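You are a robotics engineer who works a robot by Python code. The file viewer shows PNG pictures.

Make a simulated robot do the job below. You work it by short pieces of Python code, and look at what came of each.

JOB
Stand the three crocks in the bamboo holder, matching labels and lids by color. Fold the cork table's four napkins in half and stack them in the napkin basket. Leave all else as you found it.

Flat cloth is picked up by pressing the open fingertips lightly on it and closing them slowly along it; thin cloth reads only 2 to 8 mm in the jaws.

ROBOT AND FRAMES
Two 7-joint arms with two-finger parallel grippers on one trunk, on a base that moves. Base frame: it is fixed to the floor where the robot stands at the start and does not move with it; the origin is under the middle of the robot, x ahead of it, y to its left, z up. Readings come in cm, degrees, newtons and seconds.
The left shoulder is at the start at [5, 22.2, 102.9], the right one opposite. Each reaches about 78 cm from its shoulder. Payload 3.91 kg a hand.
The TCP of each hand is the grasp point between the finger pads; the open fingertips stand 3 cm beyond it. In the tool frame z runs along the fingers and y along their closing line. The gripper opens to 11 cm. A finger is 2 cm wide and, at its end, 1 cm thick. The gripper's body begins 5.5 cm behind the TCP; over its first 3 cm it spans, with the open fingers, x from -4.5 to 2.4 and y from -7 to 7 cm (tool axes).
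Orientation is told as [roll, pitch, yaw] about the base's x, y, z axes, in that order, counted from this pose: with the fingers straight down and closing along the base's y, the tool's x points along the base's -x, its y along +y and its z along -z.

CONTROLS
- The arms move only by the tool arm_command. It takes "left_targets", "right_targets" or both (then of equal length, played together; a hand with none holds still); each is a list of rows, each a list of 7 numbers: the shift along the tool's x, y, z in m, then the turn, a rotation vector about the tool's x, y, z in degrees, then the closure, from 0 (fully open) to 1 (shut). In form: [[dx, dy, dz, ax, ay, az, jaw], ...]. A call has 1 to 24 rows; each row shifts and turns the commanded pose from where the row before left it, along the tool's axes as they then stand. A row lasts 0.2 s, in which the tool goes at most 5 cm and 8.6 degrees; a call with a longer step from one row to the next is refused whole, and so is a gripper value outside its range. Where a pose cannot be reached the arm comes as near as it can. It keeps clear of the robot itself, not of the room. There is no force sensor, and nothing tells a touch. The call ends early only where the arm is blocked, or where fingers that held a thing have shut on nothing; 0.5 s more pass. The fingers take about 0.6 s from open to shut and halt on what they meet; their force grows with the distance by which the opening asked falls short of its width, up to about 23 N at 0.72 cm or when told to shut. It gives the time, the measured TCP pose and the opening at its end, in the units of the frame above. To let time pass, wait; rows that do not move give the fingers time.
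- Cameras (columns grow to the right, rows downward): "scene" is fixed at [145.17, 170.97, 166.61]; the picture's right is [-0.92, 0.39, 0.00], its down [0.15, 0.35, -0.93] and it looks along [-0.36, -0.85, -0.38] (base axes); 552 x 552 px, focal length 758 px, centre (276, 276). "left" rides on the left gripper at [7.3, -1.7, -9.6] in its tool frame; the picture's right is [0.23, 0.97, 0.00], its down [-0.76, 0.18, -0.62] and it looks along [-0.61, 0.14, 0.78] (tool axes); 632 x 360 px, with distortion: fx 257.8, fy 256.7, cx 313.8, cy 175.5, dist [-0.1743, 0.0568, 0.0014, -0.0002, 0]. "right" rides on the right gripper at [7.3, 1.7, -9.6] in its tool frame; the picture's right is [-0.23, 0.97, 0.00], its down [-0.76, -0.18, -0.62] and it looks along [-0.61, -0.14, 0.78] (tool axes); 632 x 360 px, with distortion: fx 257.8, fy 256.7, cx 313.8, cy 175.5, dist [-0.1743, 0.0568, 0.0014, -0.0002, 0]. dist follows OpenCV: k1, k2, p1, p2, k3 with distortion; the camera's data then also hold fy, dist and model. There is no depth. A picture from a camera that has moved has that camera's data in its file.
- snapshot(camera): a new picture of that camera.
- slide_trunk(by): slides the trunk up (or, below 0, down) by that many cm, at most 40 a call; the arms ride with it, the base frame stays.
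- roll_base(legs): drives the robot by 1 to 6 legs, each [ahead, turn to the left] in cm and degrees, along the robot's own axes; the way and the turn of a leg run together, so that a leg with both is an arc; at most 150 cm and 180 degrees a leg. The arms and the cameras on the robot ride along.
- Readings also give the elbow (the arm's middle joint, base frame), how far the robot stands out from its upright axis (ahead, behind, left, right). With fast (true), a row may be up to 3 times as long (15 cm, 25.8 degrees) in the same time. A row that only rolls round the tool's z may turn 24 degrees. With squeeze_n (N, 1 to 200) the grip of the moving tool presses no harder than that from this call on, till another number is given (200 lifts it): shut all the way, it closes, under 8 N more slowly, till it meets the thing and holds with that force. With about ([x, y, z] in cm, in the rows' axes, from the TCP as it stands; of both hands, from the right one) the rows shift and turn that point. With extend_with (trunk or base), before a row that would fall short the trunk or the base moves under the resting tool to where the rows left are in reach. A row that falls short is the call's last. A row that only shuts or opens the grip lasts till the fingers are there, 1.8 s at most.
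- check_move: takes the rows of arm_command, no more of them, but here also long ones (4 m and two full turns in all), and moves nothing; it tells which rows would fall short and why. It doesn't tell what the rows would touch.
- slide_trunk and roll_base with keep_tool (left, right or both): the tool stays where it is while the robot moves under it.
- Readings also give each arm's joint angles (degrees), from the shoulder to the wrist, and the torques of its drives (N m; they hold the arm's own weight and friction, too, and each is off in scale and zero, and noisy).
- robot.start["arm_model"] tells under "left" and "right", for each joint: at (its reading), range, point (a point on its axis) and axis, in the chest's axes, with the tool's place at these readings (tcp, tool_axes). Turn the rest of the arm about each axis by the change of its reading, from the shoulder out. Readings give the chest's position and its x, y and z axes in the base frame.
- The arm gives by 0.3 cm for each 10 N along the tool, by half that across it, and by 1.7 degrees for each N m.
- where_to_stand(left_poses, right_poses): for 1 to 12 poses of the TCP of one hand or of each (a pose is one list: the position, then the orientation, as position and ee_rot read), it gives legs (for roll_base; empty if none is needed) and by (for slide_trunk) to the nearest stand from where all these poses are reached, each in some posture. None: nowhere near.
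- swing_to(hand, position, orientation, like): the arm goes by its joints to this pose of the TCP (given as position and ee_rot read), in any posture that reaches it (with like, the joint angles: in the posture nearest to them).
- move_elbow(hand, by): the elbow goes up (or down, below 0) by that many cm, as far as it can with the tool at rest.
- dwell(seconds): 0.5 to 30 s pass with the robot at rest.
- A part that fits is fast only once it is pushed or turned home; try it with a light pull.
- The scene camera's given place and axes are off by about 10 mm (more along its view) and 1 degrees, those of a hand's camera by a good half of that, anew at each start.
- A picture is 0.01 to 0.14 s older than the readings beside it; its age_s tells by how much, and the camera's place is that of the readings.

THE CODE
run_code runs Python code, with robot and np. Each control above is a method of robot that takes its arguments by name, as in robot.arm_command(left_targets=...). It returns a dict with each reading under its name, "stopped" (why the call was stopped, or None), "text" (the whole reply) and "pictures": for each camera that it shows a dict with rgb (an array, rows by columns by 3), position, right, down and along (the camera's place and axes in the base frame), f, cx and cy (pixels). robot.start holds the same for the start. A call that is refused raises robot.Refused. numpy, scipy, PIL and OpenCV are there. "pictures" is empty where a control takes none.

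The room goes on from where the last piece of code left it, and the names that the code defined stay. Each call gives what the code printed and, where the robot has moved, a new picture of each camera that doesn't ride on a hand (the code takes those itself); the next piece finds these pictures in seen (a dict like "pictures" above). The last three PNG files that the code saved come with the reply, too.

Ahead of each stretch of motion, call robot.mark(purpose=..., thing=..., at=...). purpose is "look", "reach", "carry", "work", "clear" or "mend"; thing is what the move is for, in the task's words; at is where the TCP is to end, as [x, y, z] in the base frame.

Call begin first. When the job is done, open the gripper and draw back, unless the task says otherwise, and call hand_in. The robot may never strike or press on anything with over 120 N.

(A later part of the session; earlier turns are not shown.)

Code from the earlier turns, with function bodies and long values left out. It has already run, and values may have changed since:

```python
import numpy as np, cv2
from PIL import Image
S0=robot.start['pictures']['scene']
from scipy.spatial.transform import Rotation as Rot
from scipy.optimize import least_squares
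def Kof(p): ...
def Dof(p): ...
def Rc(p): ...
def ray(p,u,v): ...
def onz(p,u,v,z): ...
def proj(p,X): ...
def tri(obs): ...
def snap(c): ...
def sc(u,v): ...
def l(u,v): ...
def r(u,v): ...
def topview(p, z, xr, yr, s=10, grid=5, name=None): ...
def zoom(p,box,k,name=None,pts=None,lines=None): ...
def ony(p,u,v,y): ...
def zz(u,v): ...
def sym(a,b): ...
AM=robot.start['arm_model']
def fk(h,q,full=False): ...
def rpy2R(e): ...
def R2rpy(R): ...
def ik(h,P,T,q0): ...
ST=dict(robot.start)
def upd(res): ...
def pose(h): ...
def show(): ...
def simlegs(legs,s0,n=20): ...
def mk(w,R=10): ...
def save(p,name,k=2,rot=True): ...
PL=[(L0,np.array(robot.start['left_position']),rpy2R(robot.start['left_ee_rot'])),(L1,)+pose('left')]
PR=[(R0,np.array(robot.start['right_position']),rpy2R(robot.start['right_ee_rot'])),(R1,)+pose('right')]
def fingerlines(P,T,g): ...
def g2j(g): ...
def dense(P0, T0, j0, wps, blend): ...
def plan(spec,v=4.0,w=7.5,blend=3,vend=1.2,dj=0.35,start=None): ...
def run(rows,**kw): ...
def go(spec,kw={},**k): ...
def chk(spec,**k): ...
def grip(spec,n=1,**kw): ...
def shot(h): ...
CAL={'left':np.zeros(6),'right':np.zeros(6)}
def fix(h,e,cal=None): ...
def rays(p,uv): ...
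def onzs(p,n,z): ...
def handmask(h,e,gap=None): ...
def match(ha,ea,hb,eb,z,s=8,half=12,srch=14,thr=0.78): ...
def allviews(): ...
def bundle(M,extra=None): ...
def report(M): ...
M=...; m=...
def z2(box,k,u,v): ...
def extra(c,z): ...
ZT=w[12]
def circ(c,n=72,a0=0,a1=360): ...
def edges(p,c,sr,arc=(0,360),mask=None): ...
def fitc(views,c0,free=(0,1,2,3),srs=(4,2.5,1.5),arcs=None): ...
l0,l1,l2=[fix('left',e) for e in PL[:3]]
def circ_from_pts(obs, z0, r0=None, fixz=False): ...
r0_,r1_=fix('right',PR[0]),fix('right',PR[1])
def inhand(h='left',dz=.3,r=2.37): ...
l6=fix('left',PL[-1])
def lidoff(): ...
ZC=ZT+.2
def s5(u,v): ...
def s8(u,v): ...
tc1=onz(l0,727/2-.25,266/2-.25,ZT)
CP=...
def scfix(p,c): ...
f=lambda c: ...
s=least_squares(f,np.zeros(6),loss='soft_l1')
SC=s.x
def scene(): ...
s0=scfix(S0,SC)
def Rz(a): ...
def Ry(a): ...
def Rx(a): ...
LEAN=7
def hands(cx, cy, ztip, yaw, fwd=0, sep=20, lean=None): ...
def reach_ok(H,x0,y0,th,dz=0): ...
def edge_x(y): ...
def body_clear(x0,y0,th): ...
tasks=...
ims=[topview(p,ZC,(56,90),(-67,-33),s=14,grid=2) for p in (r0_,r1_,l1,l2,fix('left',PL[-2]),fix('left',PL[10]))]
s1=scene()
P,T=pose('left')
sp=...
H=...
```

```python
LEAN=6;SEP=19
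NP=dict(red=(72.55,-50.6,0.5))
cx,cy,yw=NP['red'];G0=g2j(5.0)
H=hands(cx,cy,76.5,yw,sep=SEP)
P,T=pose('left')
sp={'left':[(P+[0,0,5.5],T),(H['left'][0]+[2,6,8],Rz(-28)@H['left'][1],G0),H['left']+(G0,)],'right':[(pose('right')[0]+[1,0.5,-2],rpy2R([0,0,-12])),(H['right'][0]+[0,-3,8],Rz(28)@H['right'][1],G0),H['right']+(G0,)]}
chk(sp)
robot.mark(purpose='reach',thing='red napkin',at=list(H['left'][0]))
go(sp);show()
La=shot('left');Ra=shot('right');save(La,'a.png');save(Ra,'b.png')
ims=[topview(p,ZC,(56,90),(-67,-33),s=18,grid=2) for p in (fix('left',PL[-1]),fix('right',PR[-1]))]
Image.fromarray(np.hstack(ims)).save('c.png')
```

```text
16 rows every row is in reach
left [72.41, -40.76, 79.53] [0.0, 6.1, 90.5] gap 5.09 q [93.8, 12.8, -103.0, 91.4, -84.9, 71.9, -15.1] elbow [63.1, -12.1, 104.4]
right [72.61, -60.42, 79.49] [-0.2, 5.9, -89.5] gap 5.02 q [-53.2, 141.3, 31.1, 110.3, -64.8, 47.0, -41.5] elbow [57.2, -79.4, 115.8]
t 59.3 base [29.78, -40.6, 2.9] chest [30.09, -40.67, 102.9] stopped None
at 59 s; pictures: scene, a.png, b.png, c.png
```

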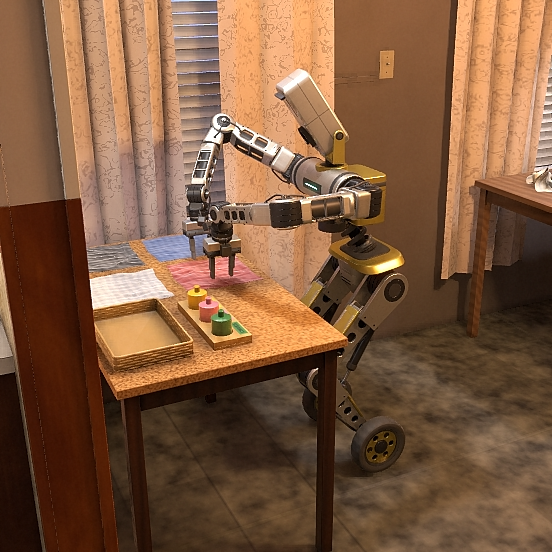

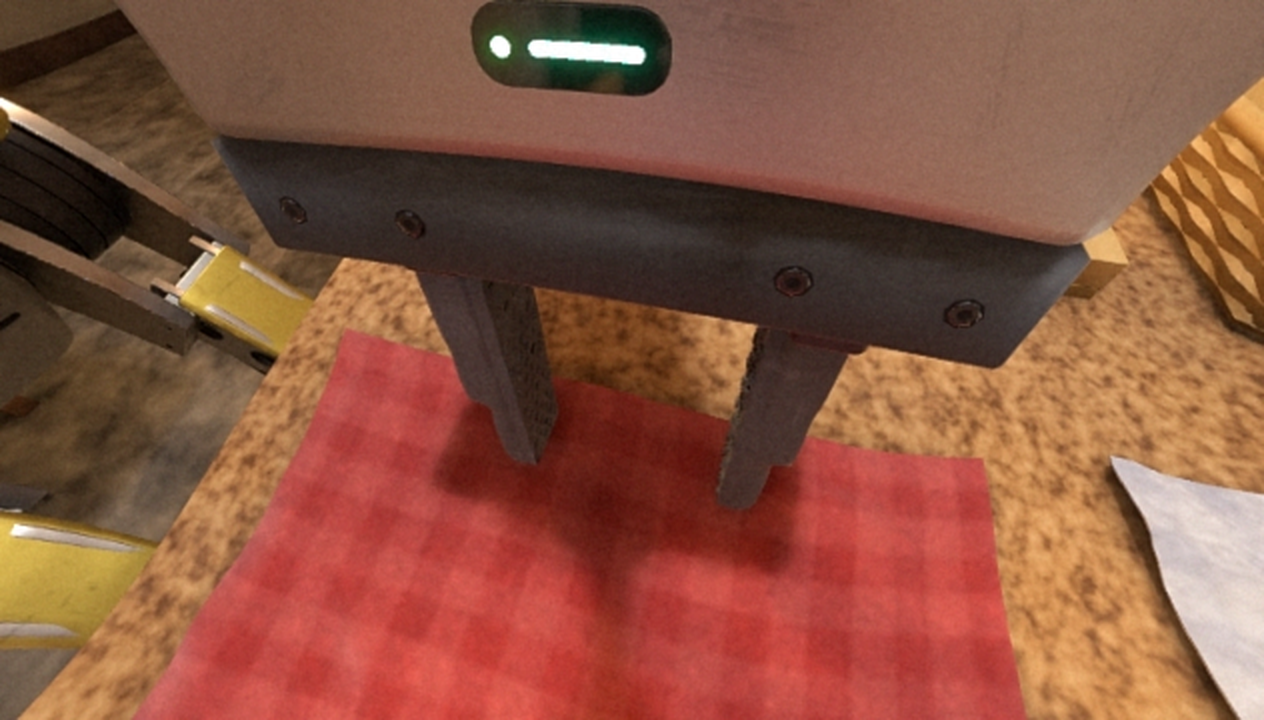

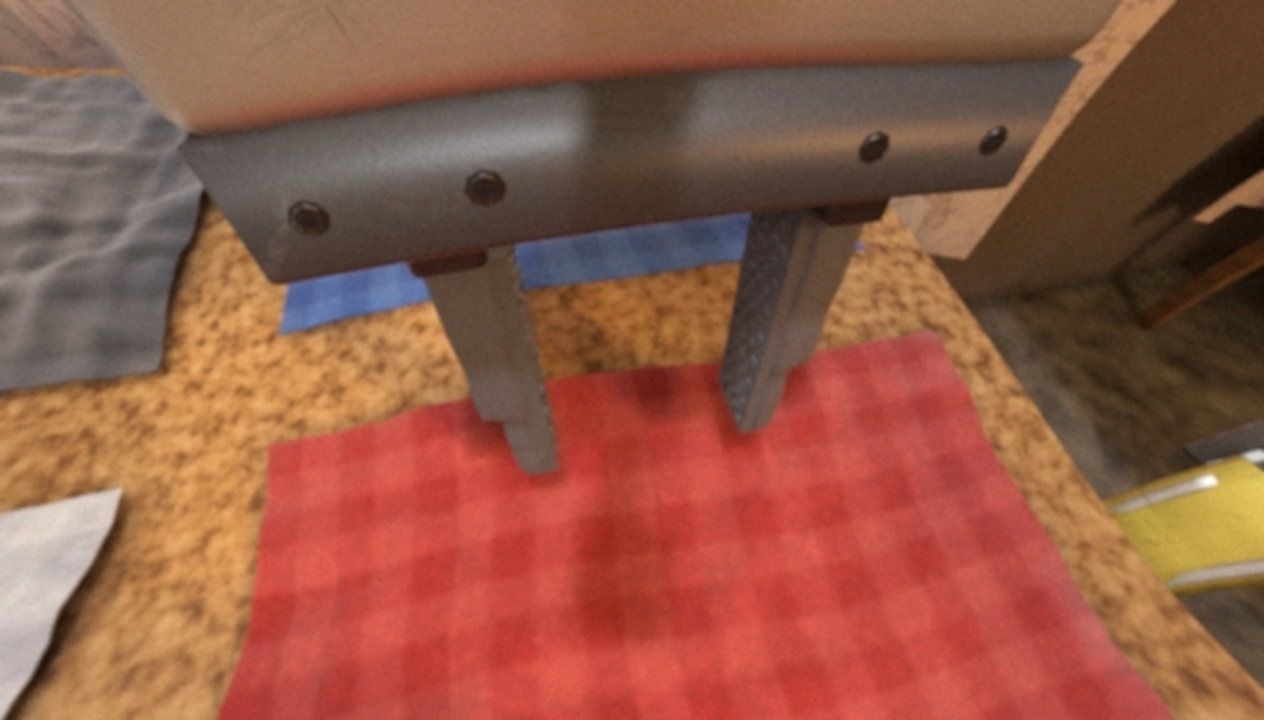

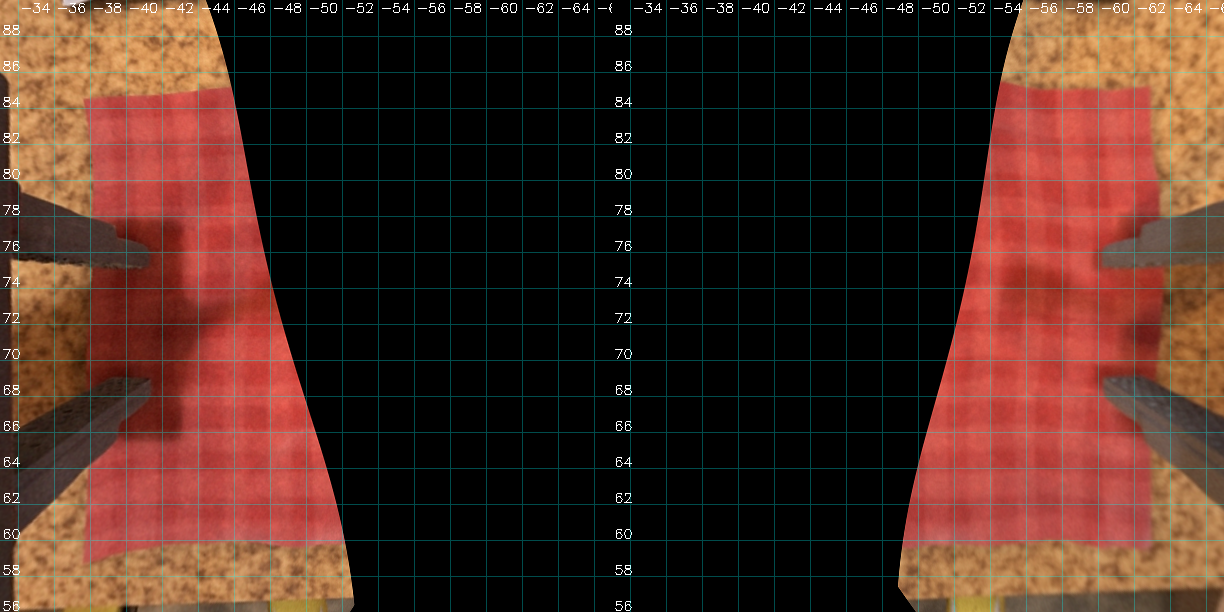

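```python
def chest(): return np.array(ST['chest position']),np.array(ST['chest axes']).T
def tolocal(P,T,ch=None):
    c,R=ch or chest();return R.T@(P-c),R.T@T
print(ST['chest axes'],ST['stands out'])
qr=np.array(ST['right_joint angles']);P,T=pose('right')
print('fk check',chest()[0]+chest()[1]@fk('right',qr)[0],P)
rng=np.random.default_rng(0);rg=np.array(AM['right']['range']);sols=[]
for i in range(40):
    q,e=ik('right',*tolocal(P,T),rng.uniform(rg[:,0],rg[:,1]))
    if e<.05:
        pts=fk('right',q,True)[2];sols.append(np.r_[q,pts[3]])
sols=np.array(sorted(sols,key=lambda s:s[0]));print(np.round(sols))
# curtain: triangulate its folds from the two right-hand pictures
save(PR[0][0],'a.png',k=2,rot=False)
print('curtain hem',[onz(r0_,u/2,v/2,z) for u,v in((255,232),(132,63),(150,128)) for z in (28,31)])
ra=fix('right',PR[-1])
print('hem tri',tri([(r0_,255/2,232/2),(ra,631.75-964/2,359.75-259/2)]),tri([(r0_,132/2,63/2),(ra,631.75-964/2,359.75-259/2)]),tri([(s0,329,302),(ra,631.75-964/2,359.75-259/2)]))
```

```text
[[0.9987, 0.0502, 0.0001], [-0.0502, 0.9987, 0.0], [-0.0001, 0.0, 1.0]] [48.0, 29.0, 33.0, 47.0]
fk check [ 72.59 -60.39  79.5 ] [ 72.61 -60.42  79.49]
[[ -66.  131.   50.  110.  102.  -61.  144.   24.  -44.    7.]
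 [ -66.  131.   50.  110.  -78.   61.  -36.   24.  -44.    7.]
 [ -66.  131.   50.  110.  -78.   61.  -36.   24.  -44.    7.]
 [ -64.  132.   47.  110.  -76.   59.  -36.   24.  -43.    8.]
 [ -63.  132.   46.  110.  -76.   58.  -36.   24.  -43.    8.]
 [ -59.  136.   40.  110.  108.  -54.  142.   25.  -42.   10.]
 [ -50.  147.   24.  110.  123.  -41.  134.   26.  -38.   15.]
 [  39.   38.  -31.  110.   62. -115.  137.   21.  -40.  -18.]
 [  39.   38.  -31.  110.   62. -115.  137.   21.  -40.  -18.]
 [  39.   38.  -31.  110. -118.  115.  -43.   21.  -40.  -18.]
 [  39.   38.  -31.  110. -118.  115.  -43.   21.  -40.  -18.]
 [  62.   54.  -64.  110. -100.   93.  -35.   22.  -45.   -8.]
 [  63.   54.  -65.  110. -100.   93.  -35.   22.  -45.   -8.]
 [  68.   55.  -72.  110.   82.  -90.  145.   23.  -46.   -6.]
 [  78.   56.  -84.  110.   86.  -84.  146.   23.  -46.   -4.]
 [  83.   56.  -91.  110.  -92.   81.  -34.   23.  -46.   -2.]
 [  87.   56.  -96.  110.   89.  -78.  146.   23.  -46.   -1.]
 [  99.   55. -110.  110.  -86.   72.  -34.   24.  -45.    2.]
 [ 122.   43. -142.  110.  109.  -53.  141.   25.  -42.   11.]]
curtain hem [array([  49.89, -100.61,   28.  ]), array([ 49.14, -97.85,  31.  ]), array([  20.64, -101.31,   28.  ]), array([ 20.97, -98.52,  31.  ]), array([  28.83, -106.5 ,   28.  ]), array([  28.86, -103.52,   31.  ])]
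hem tri (array([ 41.98, -73.93,  60.72]), [2.55, 2.55]) (array([ 22.25, -87.94,  44.83]), [1.67, 1.67]) (array([   1.36, -103.03,   29.28]), [0.48, 0.48])
at 59 s; pictures: a.png
```

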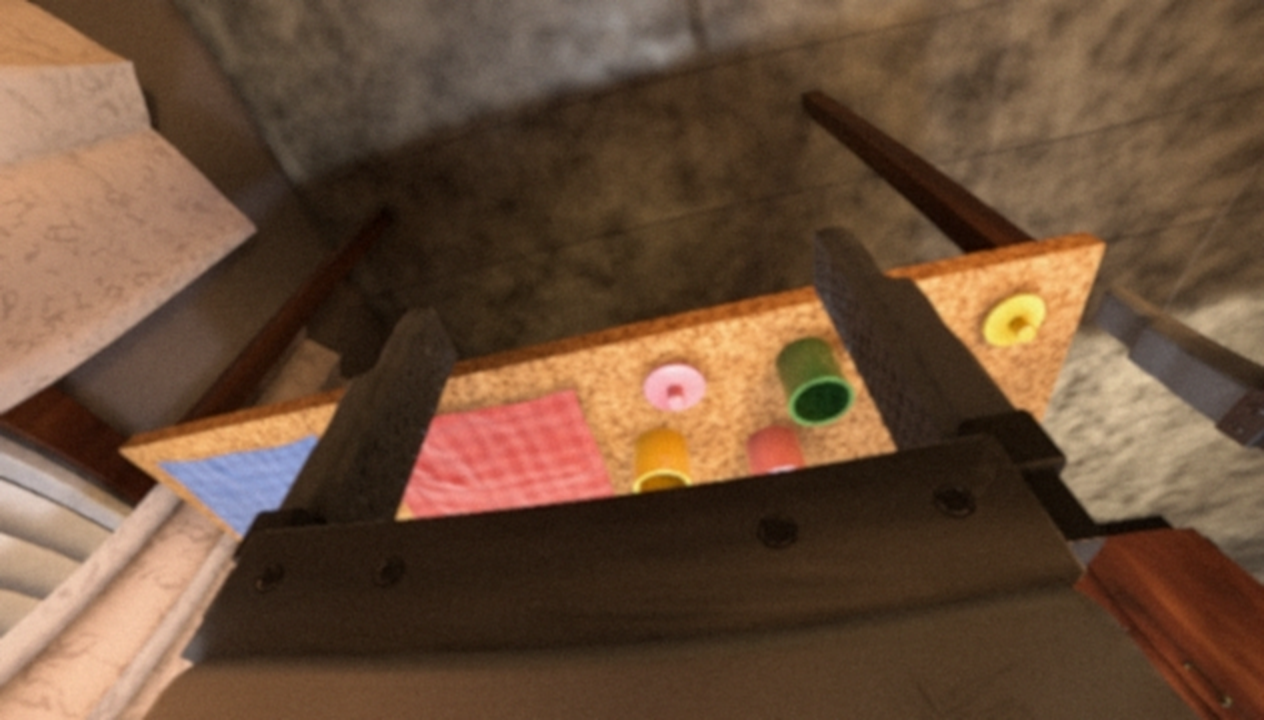

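```python
ch2=(chest()[0],Rz(15))
P,T=pose('right')
for lift in (0,6):
    qb,e=ik('right',*tolocal(P+[0,0,lift],T,ch2),qr);qa,e2=ik('right',*tolocal(P+[0,0,lift],T,ch2),[100,50,-110,110,-86,72,-25]);print(qb,e,qa,e2)
    for t in np.linspace(0,1,9):
        p,R,pts,_=fk('right',qb+(qa-qb)*t,True);w=lambda x:ch2[0]+ch2[1]@x
        print('  %.2f'%t,'tip',w(p+3*R[:,2]),'z',ch2[1]@R[:,2],'elbow',w(pts[3]),'cam',w(p+R@[9,1.7,-11]))
```

```text
[-37.18 126.48  12.78 120.88 -72.19  46.41 -36.16] 0.0006404697081175927 [ 101.36   75.59 -112.12  120.88  -90.02   74.07  -31.22] 0.000370438460941786
  0.00 tip [ 72.6  -60.11  76.51] z [-0.    0.1  -0.99] elbow [ 58.84 -80.47 116.1 ] cam [ 74.28 -52.58  91.35]
  0.12 tip [ 73.43 -66.39  78.35] z [ 0.06  0.08 -1.  ] elbow [ 54.04 -83.96 116.18] cam [ 75.66 -58.87  93.13]
  0.25 tip [ 72.7  -70.03  78.61] z [ 0.08  0.1  -0.99] elbow [ 50.11 -86.77 114.21] cam [ 75.69 -63.34  93.65]
  0.38 tip [ 71.61 -70.84  77.6 ] z [ 0.08  0.16 -0.98] elbow [ 47.73 -88.7  110.89] cam [ 75.26 -65.38  92.98]
  0.50 tip [ 70.86 -69.24  76.17] z [ 0.05  0.23 -0.97] elbow [ 47.22 -89.63 107.15] cam [ 74.94 -64.9   91.8 ]
  0.62 tip [ 70.63 -66.21  75.11] z [ 0.02  0.28 -0.96] elbow [ 48.47 -89.61 103.94] cam [ 74.84 -62.4   90.85]
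  0.75 tip [ 70.82 -62.98  74.8 ] z [-0.02  0.28 -0.96] elbow [ 51.01 -88.81 102.07] cam [ 74.75 -58.8   90.52]
  0.88 tip [ 71.41 -60.67  75.26] z [-0.03  0.22 -0.97] elbow [ 54.1  -87.46 102.04] cam [ 74.51 -55.2   90.77]
  1.00 tip [ 72.6  -60.11  76.51] z [-0.    0.1  -0.99] elbow [ 56.87 -85.86 103.98] cam [ 74.28 -52.58  91.35]
[-26.14 124.22  14.12 121.54 -65.56  57.19 -39.15] 0.0007728251688640862 [ 107.8    76.5  -106.7   121.54  -82.93   83.47  -31.35] 0.0003873458617006332
  0.00 tip [ 72.6  -60.11  82.51] z [-0.    0.1  -0.99] elbow [ 55.95 -81.94 117.43] cam [ 74.28 -52.58  97.35]
  0.12 tip [ 72.94 -65.29  83.8 ] z [ 0.05  0.11 -0.99] elbow [ 51.59 -85.07 116.44] cam [ 75.27 -58.2   98.77]
  0.25 tip [ 72.27 -68.18  83.74] z [ 0.06  0.15 -0.99] elbow [ 48.37 -87.5  113.83] cam [ 75.31 -62.13  99.04]
  0.38 tip [ 71.48 -68.7   82.77] z [ 0.06  0.21 -0.98] elbow [ 46.75 -89.08 110.33] cam [ 75.07 -63.89  98.39]
  0.50 tip [ 71.02 -67.31  81.61] z [ 0.04  0.27 -0.96] elbow [ 46.85 -89.76 106.78] cam [ 74.95 -63.47  97.41]
  0.62 tip [ 70.93 -64.83  80.84] z [ 0.    0.31 -0.95] elbow [ 48.46 -89.61 104.  ] cam [ 74.94 -61.3   96.7 ]
  0.75 tip [ 71.14 -62.25  80.72] z [-0.03  0.29 -0.96] elbow [ 51.05 -88.8  102.61] cam [ 74.85 -58.17  96.52]
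  0.88 tip [ 71.66 -60.45  81.27] z [-0.04  0.23 -0.97] elbow [ 53.93 -87.56 102.96] cam [ 74.58 -54.98  96.8 ]
  1.00 tip [ 72.6  -60.11  82.51] z [-0.    0.1  -0.99] elbow [ 56.32 -86.14 105.05] cam [ 74.28 -52.58  97.35]
at 59 s; pictures: none, as the robot has not moved
```

```python
robot.mark(purpose='reach',thing='red napkin',at=[float(x) for x in pose('right')[0]])
upd(robot.roll_base(legs=[[0,12]],keep_tool='both'));show();print(ST['stands out'])
P,T=pose('right')
go({'right':[(P+[0,-1,5],T)]})
Pt=P+[0,-.5,2.6]
qa,e2=ik('right',*tolocal(Pt,T),[104,50,-110,110,-86,72,-25]);print(qa,e2)
upd(robot.swing_to(hand='right',position=[float(x) for x in Pt],orientation=[float(x) for x in R2rpy(T)],like=[float(x) for x in qa]));show();print(ST['stands out'])
```

```text
left [72.43, -40.79, 79.56] [0.0, 6.0, 90.3] gap 5.09 q [91.7, -3.1, -100.7, 77.6, -83.4, 74.4, -24.9] elbow [58.8, -13.8, 103.4]
right [72.62, -60.53, 79.51] [0.0, 6.0, -89.4] gap 5.02 q [-37.7, 125.3, 14.0, 120.9, -73.3, 47.4, -35.9] elbow [58.6, -81.0, 115.6]
t 61.9 base [29.89, -40.46, 15.0] chest [30.1, -40.67, 102.9] stopped None
[47.0, 29.0, 29.0, 54.0]
[ 106.     76.91 -111.71  121.36  -86.85   77.86  -32.61] 0.000386619964064304
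left [72.44, -40.79, 79.56] [-0.1, 6.0, 90.2] gap 5.09 q [91.6, -3.1, -100.8, 77.6, -83.5, 74.2, -24.9] elbow [58.8, -13.8, 103.5]
right [72.6, -61.04, 82.06] [-0.1, 6.0, -89.5] gap 5.02 q [80.0, 77.6, -83.2, 121.4, -90.1, 83.5, -32.3] elbow [55.8, -86.5, 101.8]
t 67.4 base [29.89, -40.46, 15.0] chest [30.1, -40.66, 103.01] stopped None
[47.0, 29.0, 29.0, 57.0]
at 67 s; pictures: scene
```

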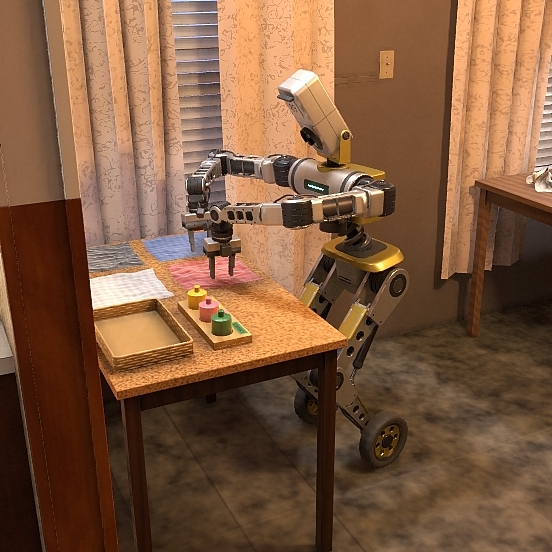

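```python
V=allviews();new=[('left',PL[-1]),('right',PR[-1])];old=[('left',PL[1]),('left',PL[2]),('left',PL[3]),('left',PL[4]),('left',PL[10]),('right',PR[1])]
M2=[m for a in new for b in old if (m:=match(*a,*b,ZT,srch=8,thr=.7)) is not None];report(M2)
w,sd=bundle(M+M2,extra);print(w,sd)
cx,cy,yw=72.4,-50.6,0.6
tq={h:np.array(ST[h+'_joint torques']) for h in('left','right')}
H1=hands(cx,cy,75.0,yw,sep=SEP);H0=hands(cx,cy,73.7,yw,sep=SEP)
robot.mark(purpose='reach',thing='red napkin',at=[float(x) for x in H0['left'][0]])
go({h:[H1[h],H0[h]] for h in H0},v=1.6,vend=.5,blend=.5);show()
for h in H0: print(h,'err',pose(h)[0]-H0[h][0],'dtq',np.array(ST[h+'_joint torques'])-tq[h])
save(snap('left'),'a.png');save(snap('right'),'b.png')
```

```text
left [ 72.41 -40.76  79.53] left [ 77.02 -36.91  92.39] 23 [-0.02 -0.01] [0.01 0.01]
left [ 72.41 -40.76  79.53] left [ 86.28 -22.96  83.86] 17 [-0.04 -0.02] [0.01 0.  ]
left [ 72.41 -40.76  79.53] left [ 82.81 -33.5   78.23] 5 [-0.07 -0.05] [0. 0.]
left [ 72.41 -40.76  79.53] right [ 68.66 -66.79  99.52] 21 [-0.01 -0.04] [0.01 0.01]
right [ 72.61 -60.42  79.49] left [ 77.02 -36.91  92.39] 22 [-0.06 -0.06] [0.02 0.  ]
right [ 72.61 -60.42  79.49] right [ 68.66 -66.79  99.52] 24 [-0.08 -0.04] [0.03 0.01]
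[-0.13  0.01 -0.67  0.32  0.12 -0.42  0.35  0.25  0.23 -0.08  0.11 -0.39
 73.77] [0.02 0.03 0.06 0.04 0.06 0.03 0.03 0.04 0.06 0.04 0.05 0.04 0.06]
left [72.22, -40.8, 77.2] [-0.1, 6.1, 90.7] gap 4.9 q [89.1, -3.5, -102.6, 76.9, -85.4, 72.0, -24.4] elbow [58.8, -14.0, 102.2]
right [72.54, -60.35, 77.22] [0.2, 5.9, -89.4] gap 5.02 q [73.8, 75.4, -86.3, 119.9, -96.5, 76.5, -31.3] elbow [56.6, -85.9, 100.5]
t 69.1 base [29.88, -40.46, 15.0] chest [29.98, -40.64, 103.05] stopped None
left err [-0.08 -0.01  0.52] dtq [-3.08 -1.42 -2.79 -0.11 -0.26 -0.17  0.04]
right err [0.04 0.06 0.54] dtq [-2.82 -0.12 -2.87 -0.27 -0.07 -0.16 -0.01]
at 69 s; pictures: scene, a.png, b.png
```

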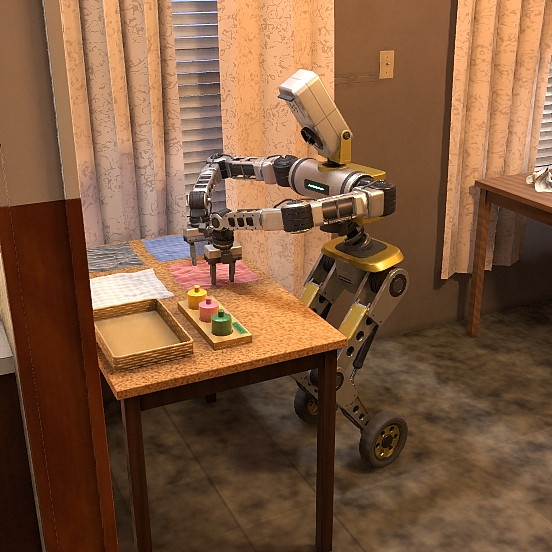

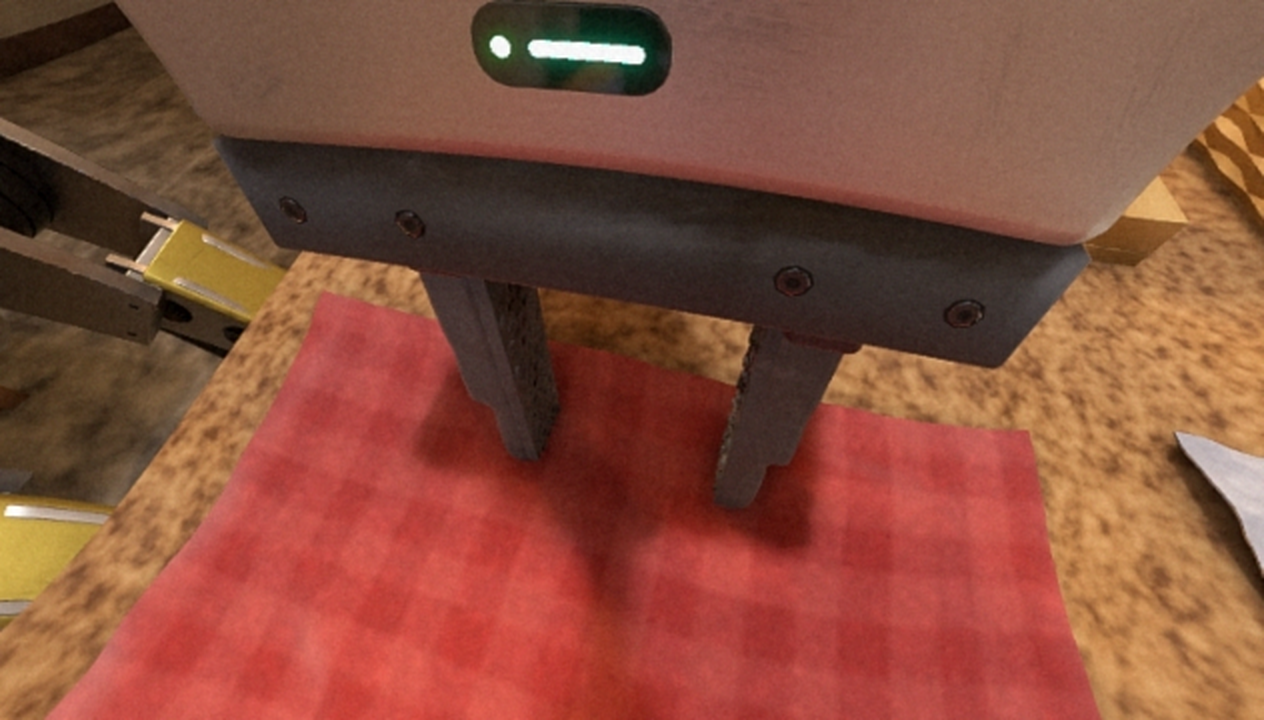

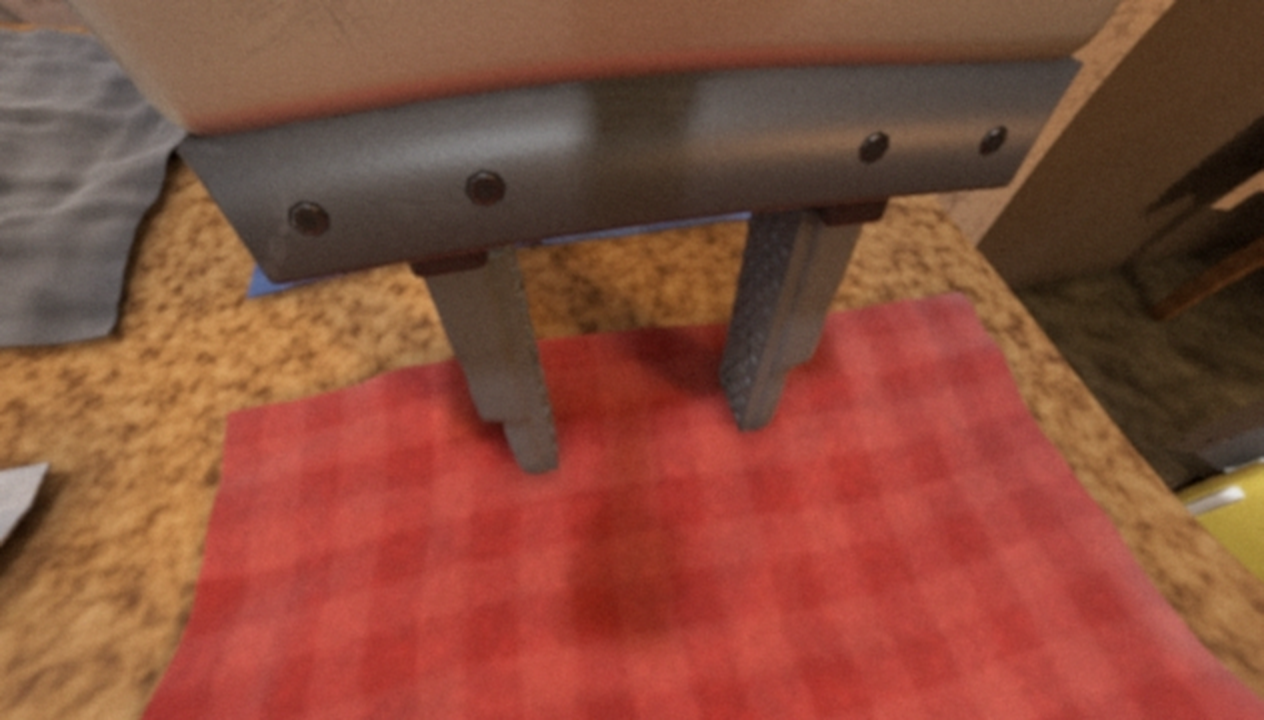

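```python
CAL['left']=w[:6];CAL['right']=w[6:12];ZT=w[12];ZC=ZT+.3
def pinch(g0=5.0,step=.5):
    js=[g2j(g) for g in np.arange(g0-step,0.4,-step)]+[1.0,1.0]
    return run({h:[[0,0,0,0,0,0,j] for j in js] for h in('left','right')},squeeze_n=200)
robot.mark(purpose='work',thing='red napkin',at=[float(x) for x in pose('left')[0]])
pinch();show()
save(snap('left'),'a.png');save(snap('right'),'b.png');zoom(scene(),(130,210,290,320),8,'c.png');
```

```text
STOPPED stopped in row 4 (left hand): the held thing left the tool; the commanded pose is now the measured one
left [72.33, -40.85, 77.22] [0.1, 6.1, 90.8] gap 2.89 q [89.2, -3.7, -102.5, 76.6, -85.2, 72.3, -24.6] elbow [58.8, -14.1, 102.1]
right [72.54, -60.32, 77.24] [0.1, 6.0, -89.3] gap 2.81 q [73.9, 75.5, -86.1, 120.0, -96.3, 76.7, -31.4] elbow [56.6, -86.0, 100.5]
t 71.7 base [29.89, -40.46, 15.0] chest [30.06, -40.66, 102.98] stopped stopped in row 4 (left hand): the held thing left the tool; the commanded pose is now the measured one
at 72 s; pictures: scene, a.png, b.png, c.png
```

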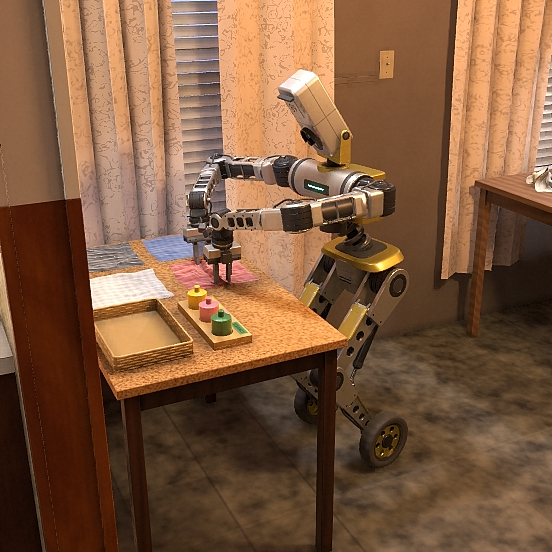

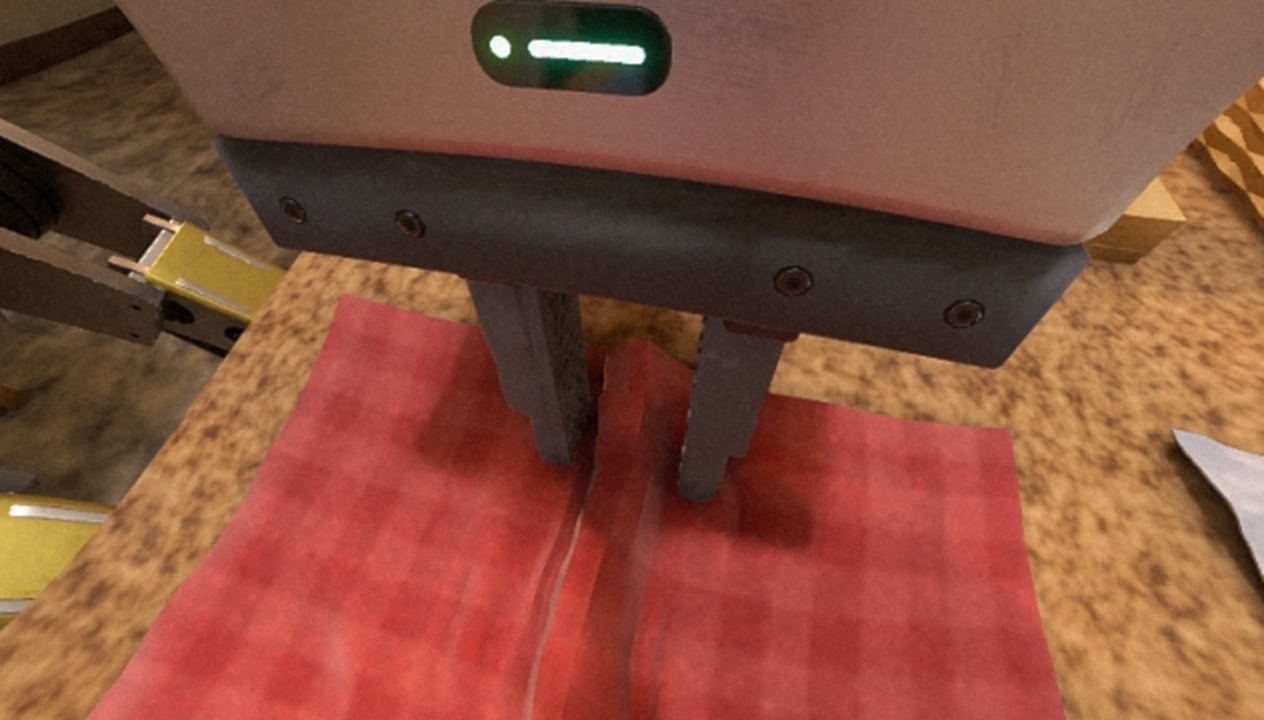

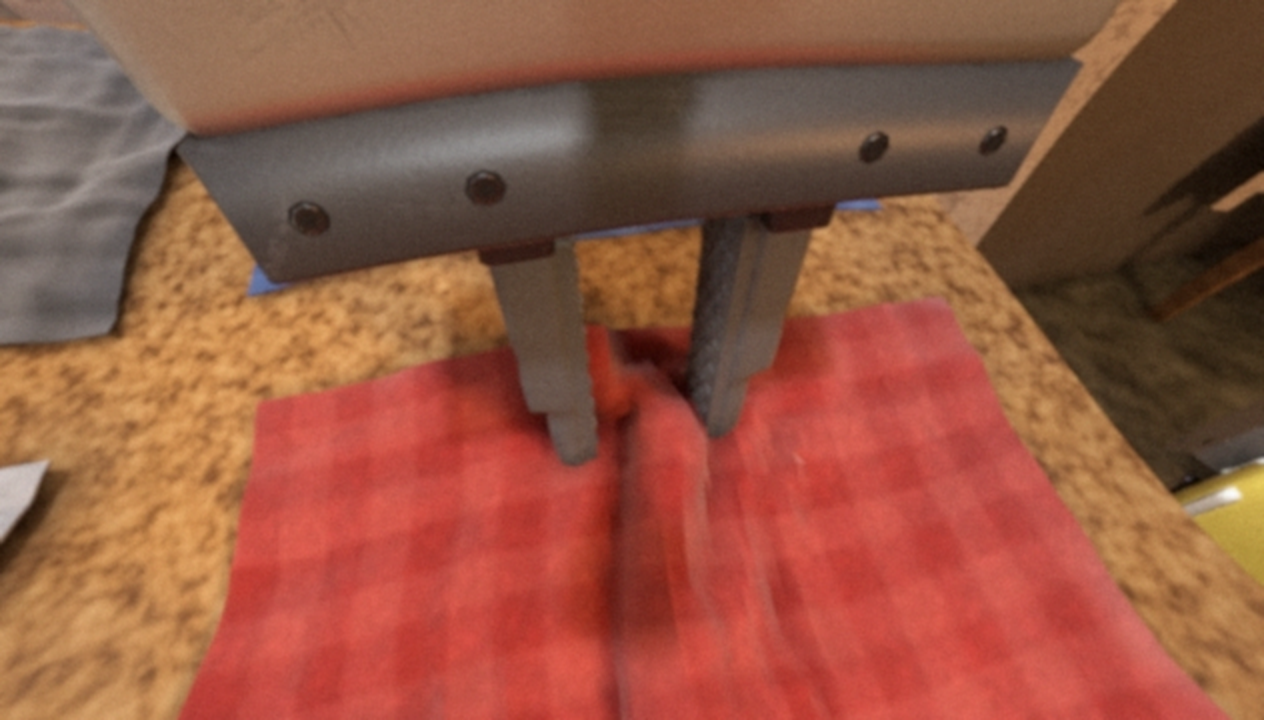

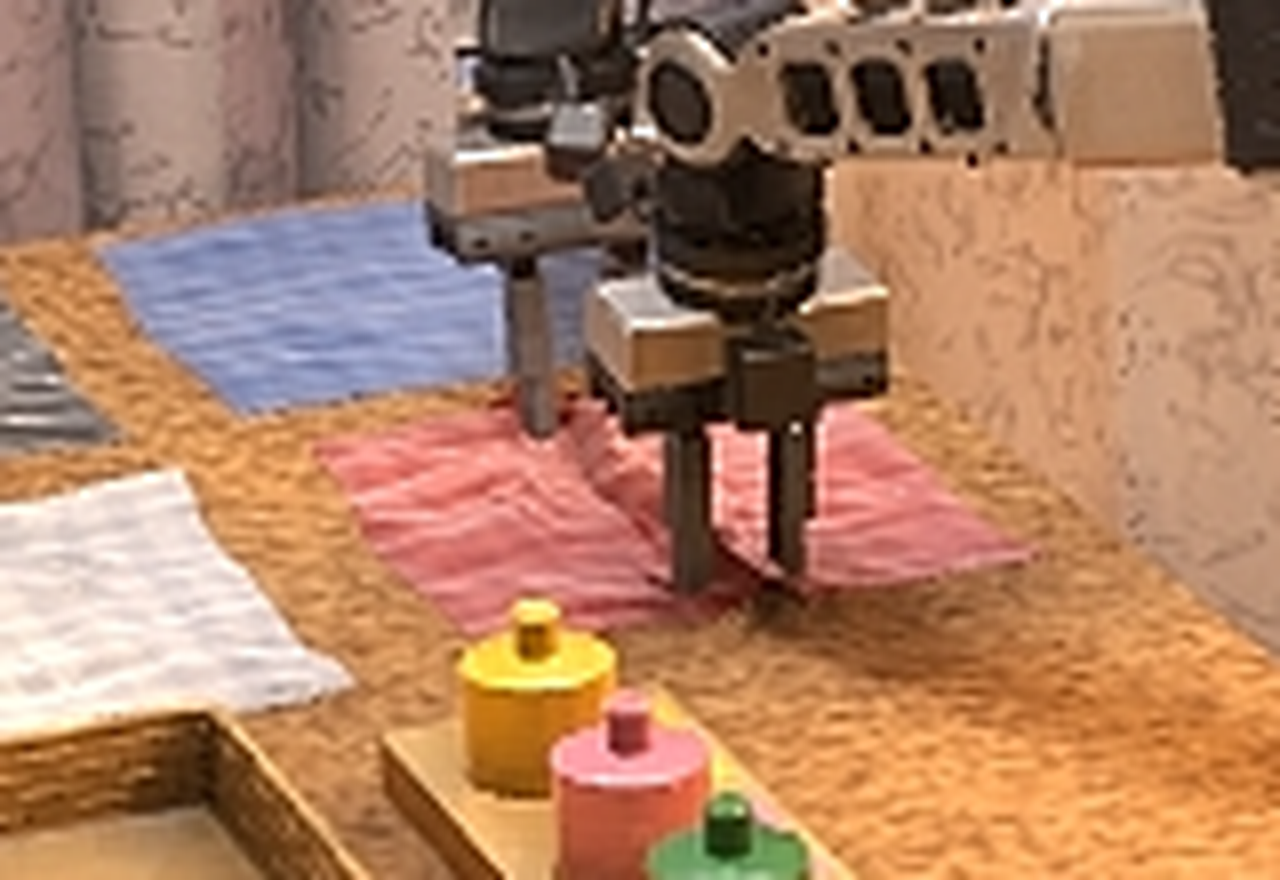

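```python
for h in tq: print(h,np.array(ST[h+'_joint torques'])-tq[h])
print(ST['text'][:600])
```

```text
left [-1.   -1.17 -0.39 -0.13 -0.22 -0.31 -0.01]
right [-0.95  1.39 -0.57 -0.26 -0.23 -0.2  -0.07]
t: 71.7
left_position: [72.33, -40.85, 77.22]
left_ee_rot: [0.1, 6.1, 90.8]
left_finger_gap: 2.89
left_joint angles: [89.2, -3.7, -102.5, 76.6, -85.2, 72.3, -24.6]
left_joint torques: [11.26, -0.57, 4.87, -0.77, -0.17, -0.37, -0.08]
left_elbow: [58.8, -14.1, 102.1]
right_position: [72.54, -60.32, 77.24]
right_ee_rot: [0.1, 6.0, -89.3]
right_finger_gap: 2.81
right_joint angles: [73.9, 75.5, -86.1, 120.0, -96.3, 76.7, -31.4]
right_joint torques: [6.4, 3.29, 4.77, 0.7, -0.1, -0.22, -0.09]
right_elbow: [56.6, -86.0, 100.5]
left joints allow a turn about the tool's z of: [140.0, -200.0]
right joint
at 72 s; pictures: none, as the robot has not moved
```

```python
rows=[[0,0,.003,0,0,0,g2j(2.5)]]+[[0,0,0,0,0,0,j] for j in(g2j(1.9),g2j(1.3),g2j(.7),1,1)]
run({h:rows for h in('left','right')},squeeze_n=200);show()
save(snap('left'),'a.png');save(snap('right'),'b.png')
```

```text
left [72.31, -40.9, 77.2] [-0.1, 6.0, 90.8] gap 0.19 q [89.1, -3.8, -102.6, 76.6, -85.4, 72.2, -24.3] elbow [58.8, -14.2, 102.1]
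right [72.54, -60.28, 77.23] [0.0, 6.2, -89.3] gap 0.68 q [73.7, 75.4, -86.1, 119.8, -96.2, 76.5, -31.6] elbow [56.6, -85.9, 100.5]
t 78.3 base [29.89, -40.46, 15.0] chest [29.99, -40.64, 103.02] stopped None
at 78 s; pictures: scene, a.png, b.png
```

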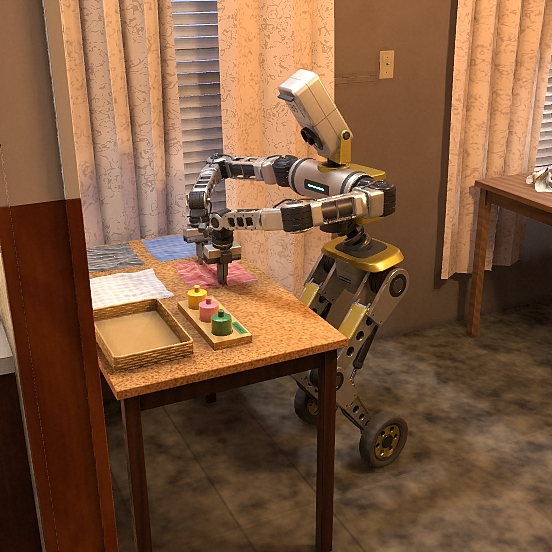

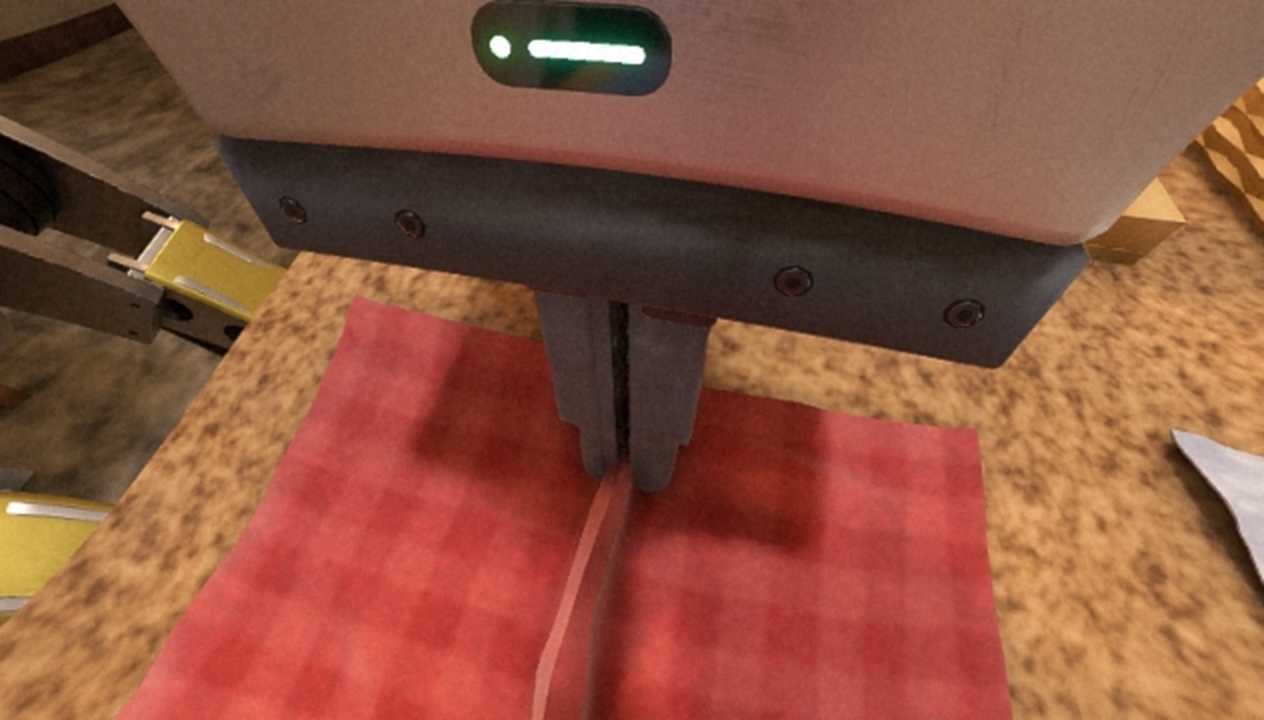

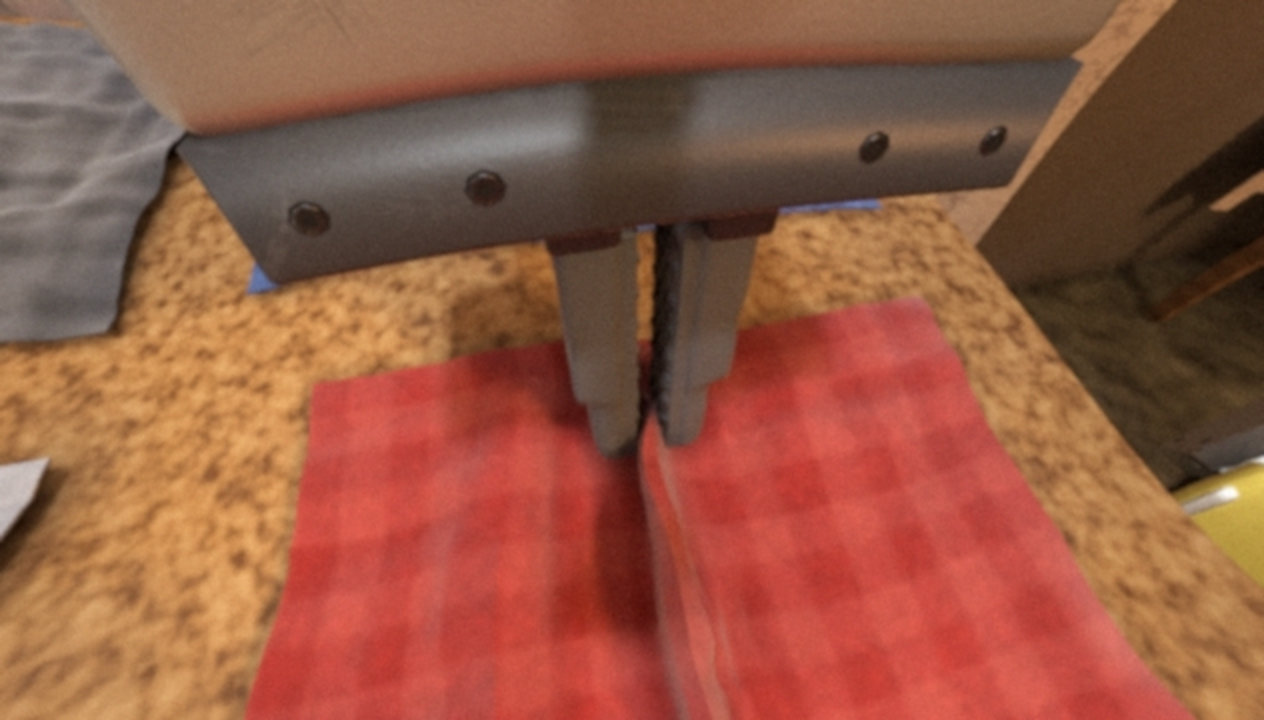

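```python
ims=[topview(p,ZC,(56,90),(-67,-33),s=18,grid=2) for p in (fix('left',(snap('left'),)+pose('left')),fix('right',(snap('right'),)+pose('right')))]
top=np.hstack([ims[0][:,:306],ims[1][:,306:]])
H1=hands(cx,cy,78,yw,sep=SEP);H2=hands(cx+1,cy,91,yw,sep=SEP+.3)
robot.mark(purpose='work',thing='red napkin',at=[float(x) for x in H2['left'][0]])
go({h:[H1[h],H2[h]] for h in H1},v=2.0,vend=.8);show()
def both(name):
    a=snap('left')['rgb'][::-1,::-1];b=snap('right')['rgb'][::-1,::-1]
    Image.fromarray(np.vstack([a,b])).resize((948,1080),Image.LANCZOS).save(name)
both('a.png');Image.fromarray(top).save('b.png');zoom(scene(),(130,170,290,320),7,'c.png');
```

```text
left [73.37, -40.7, 93.7] [0.1, 6.3, 90.7] gap 0.19 q [104.1, -3.5, -89.6, 72.3, -73.5, 88.2, -27.7] elbow [58.0, -14.3, 110.2]
right [73.5, -60.44, 93.69] [0.2, 6.2, -89.3] gap 0.19 q [90.1, 72.8, -70.6, 116.4, -78.0, 102.0, -30.2] elbow [57.9, -85.1, 103.7]
t 80.8 base [29.89, -40.46, 15.0] chest [30.1, -40.67, 103.01] stopped None
at 81 s; pictures: scene, a.png, b.png, c.png
```

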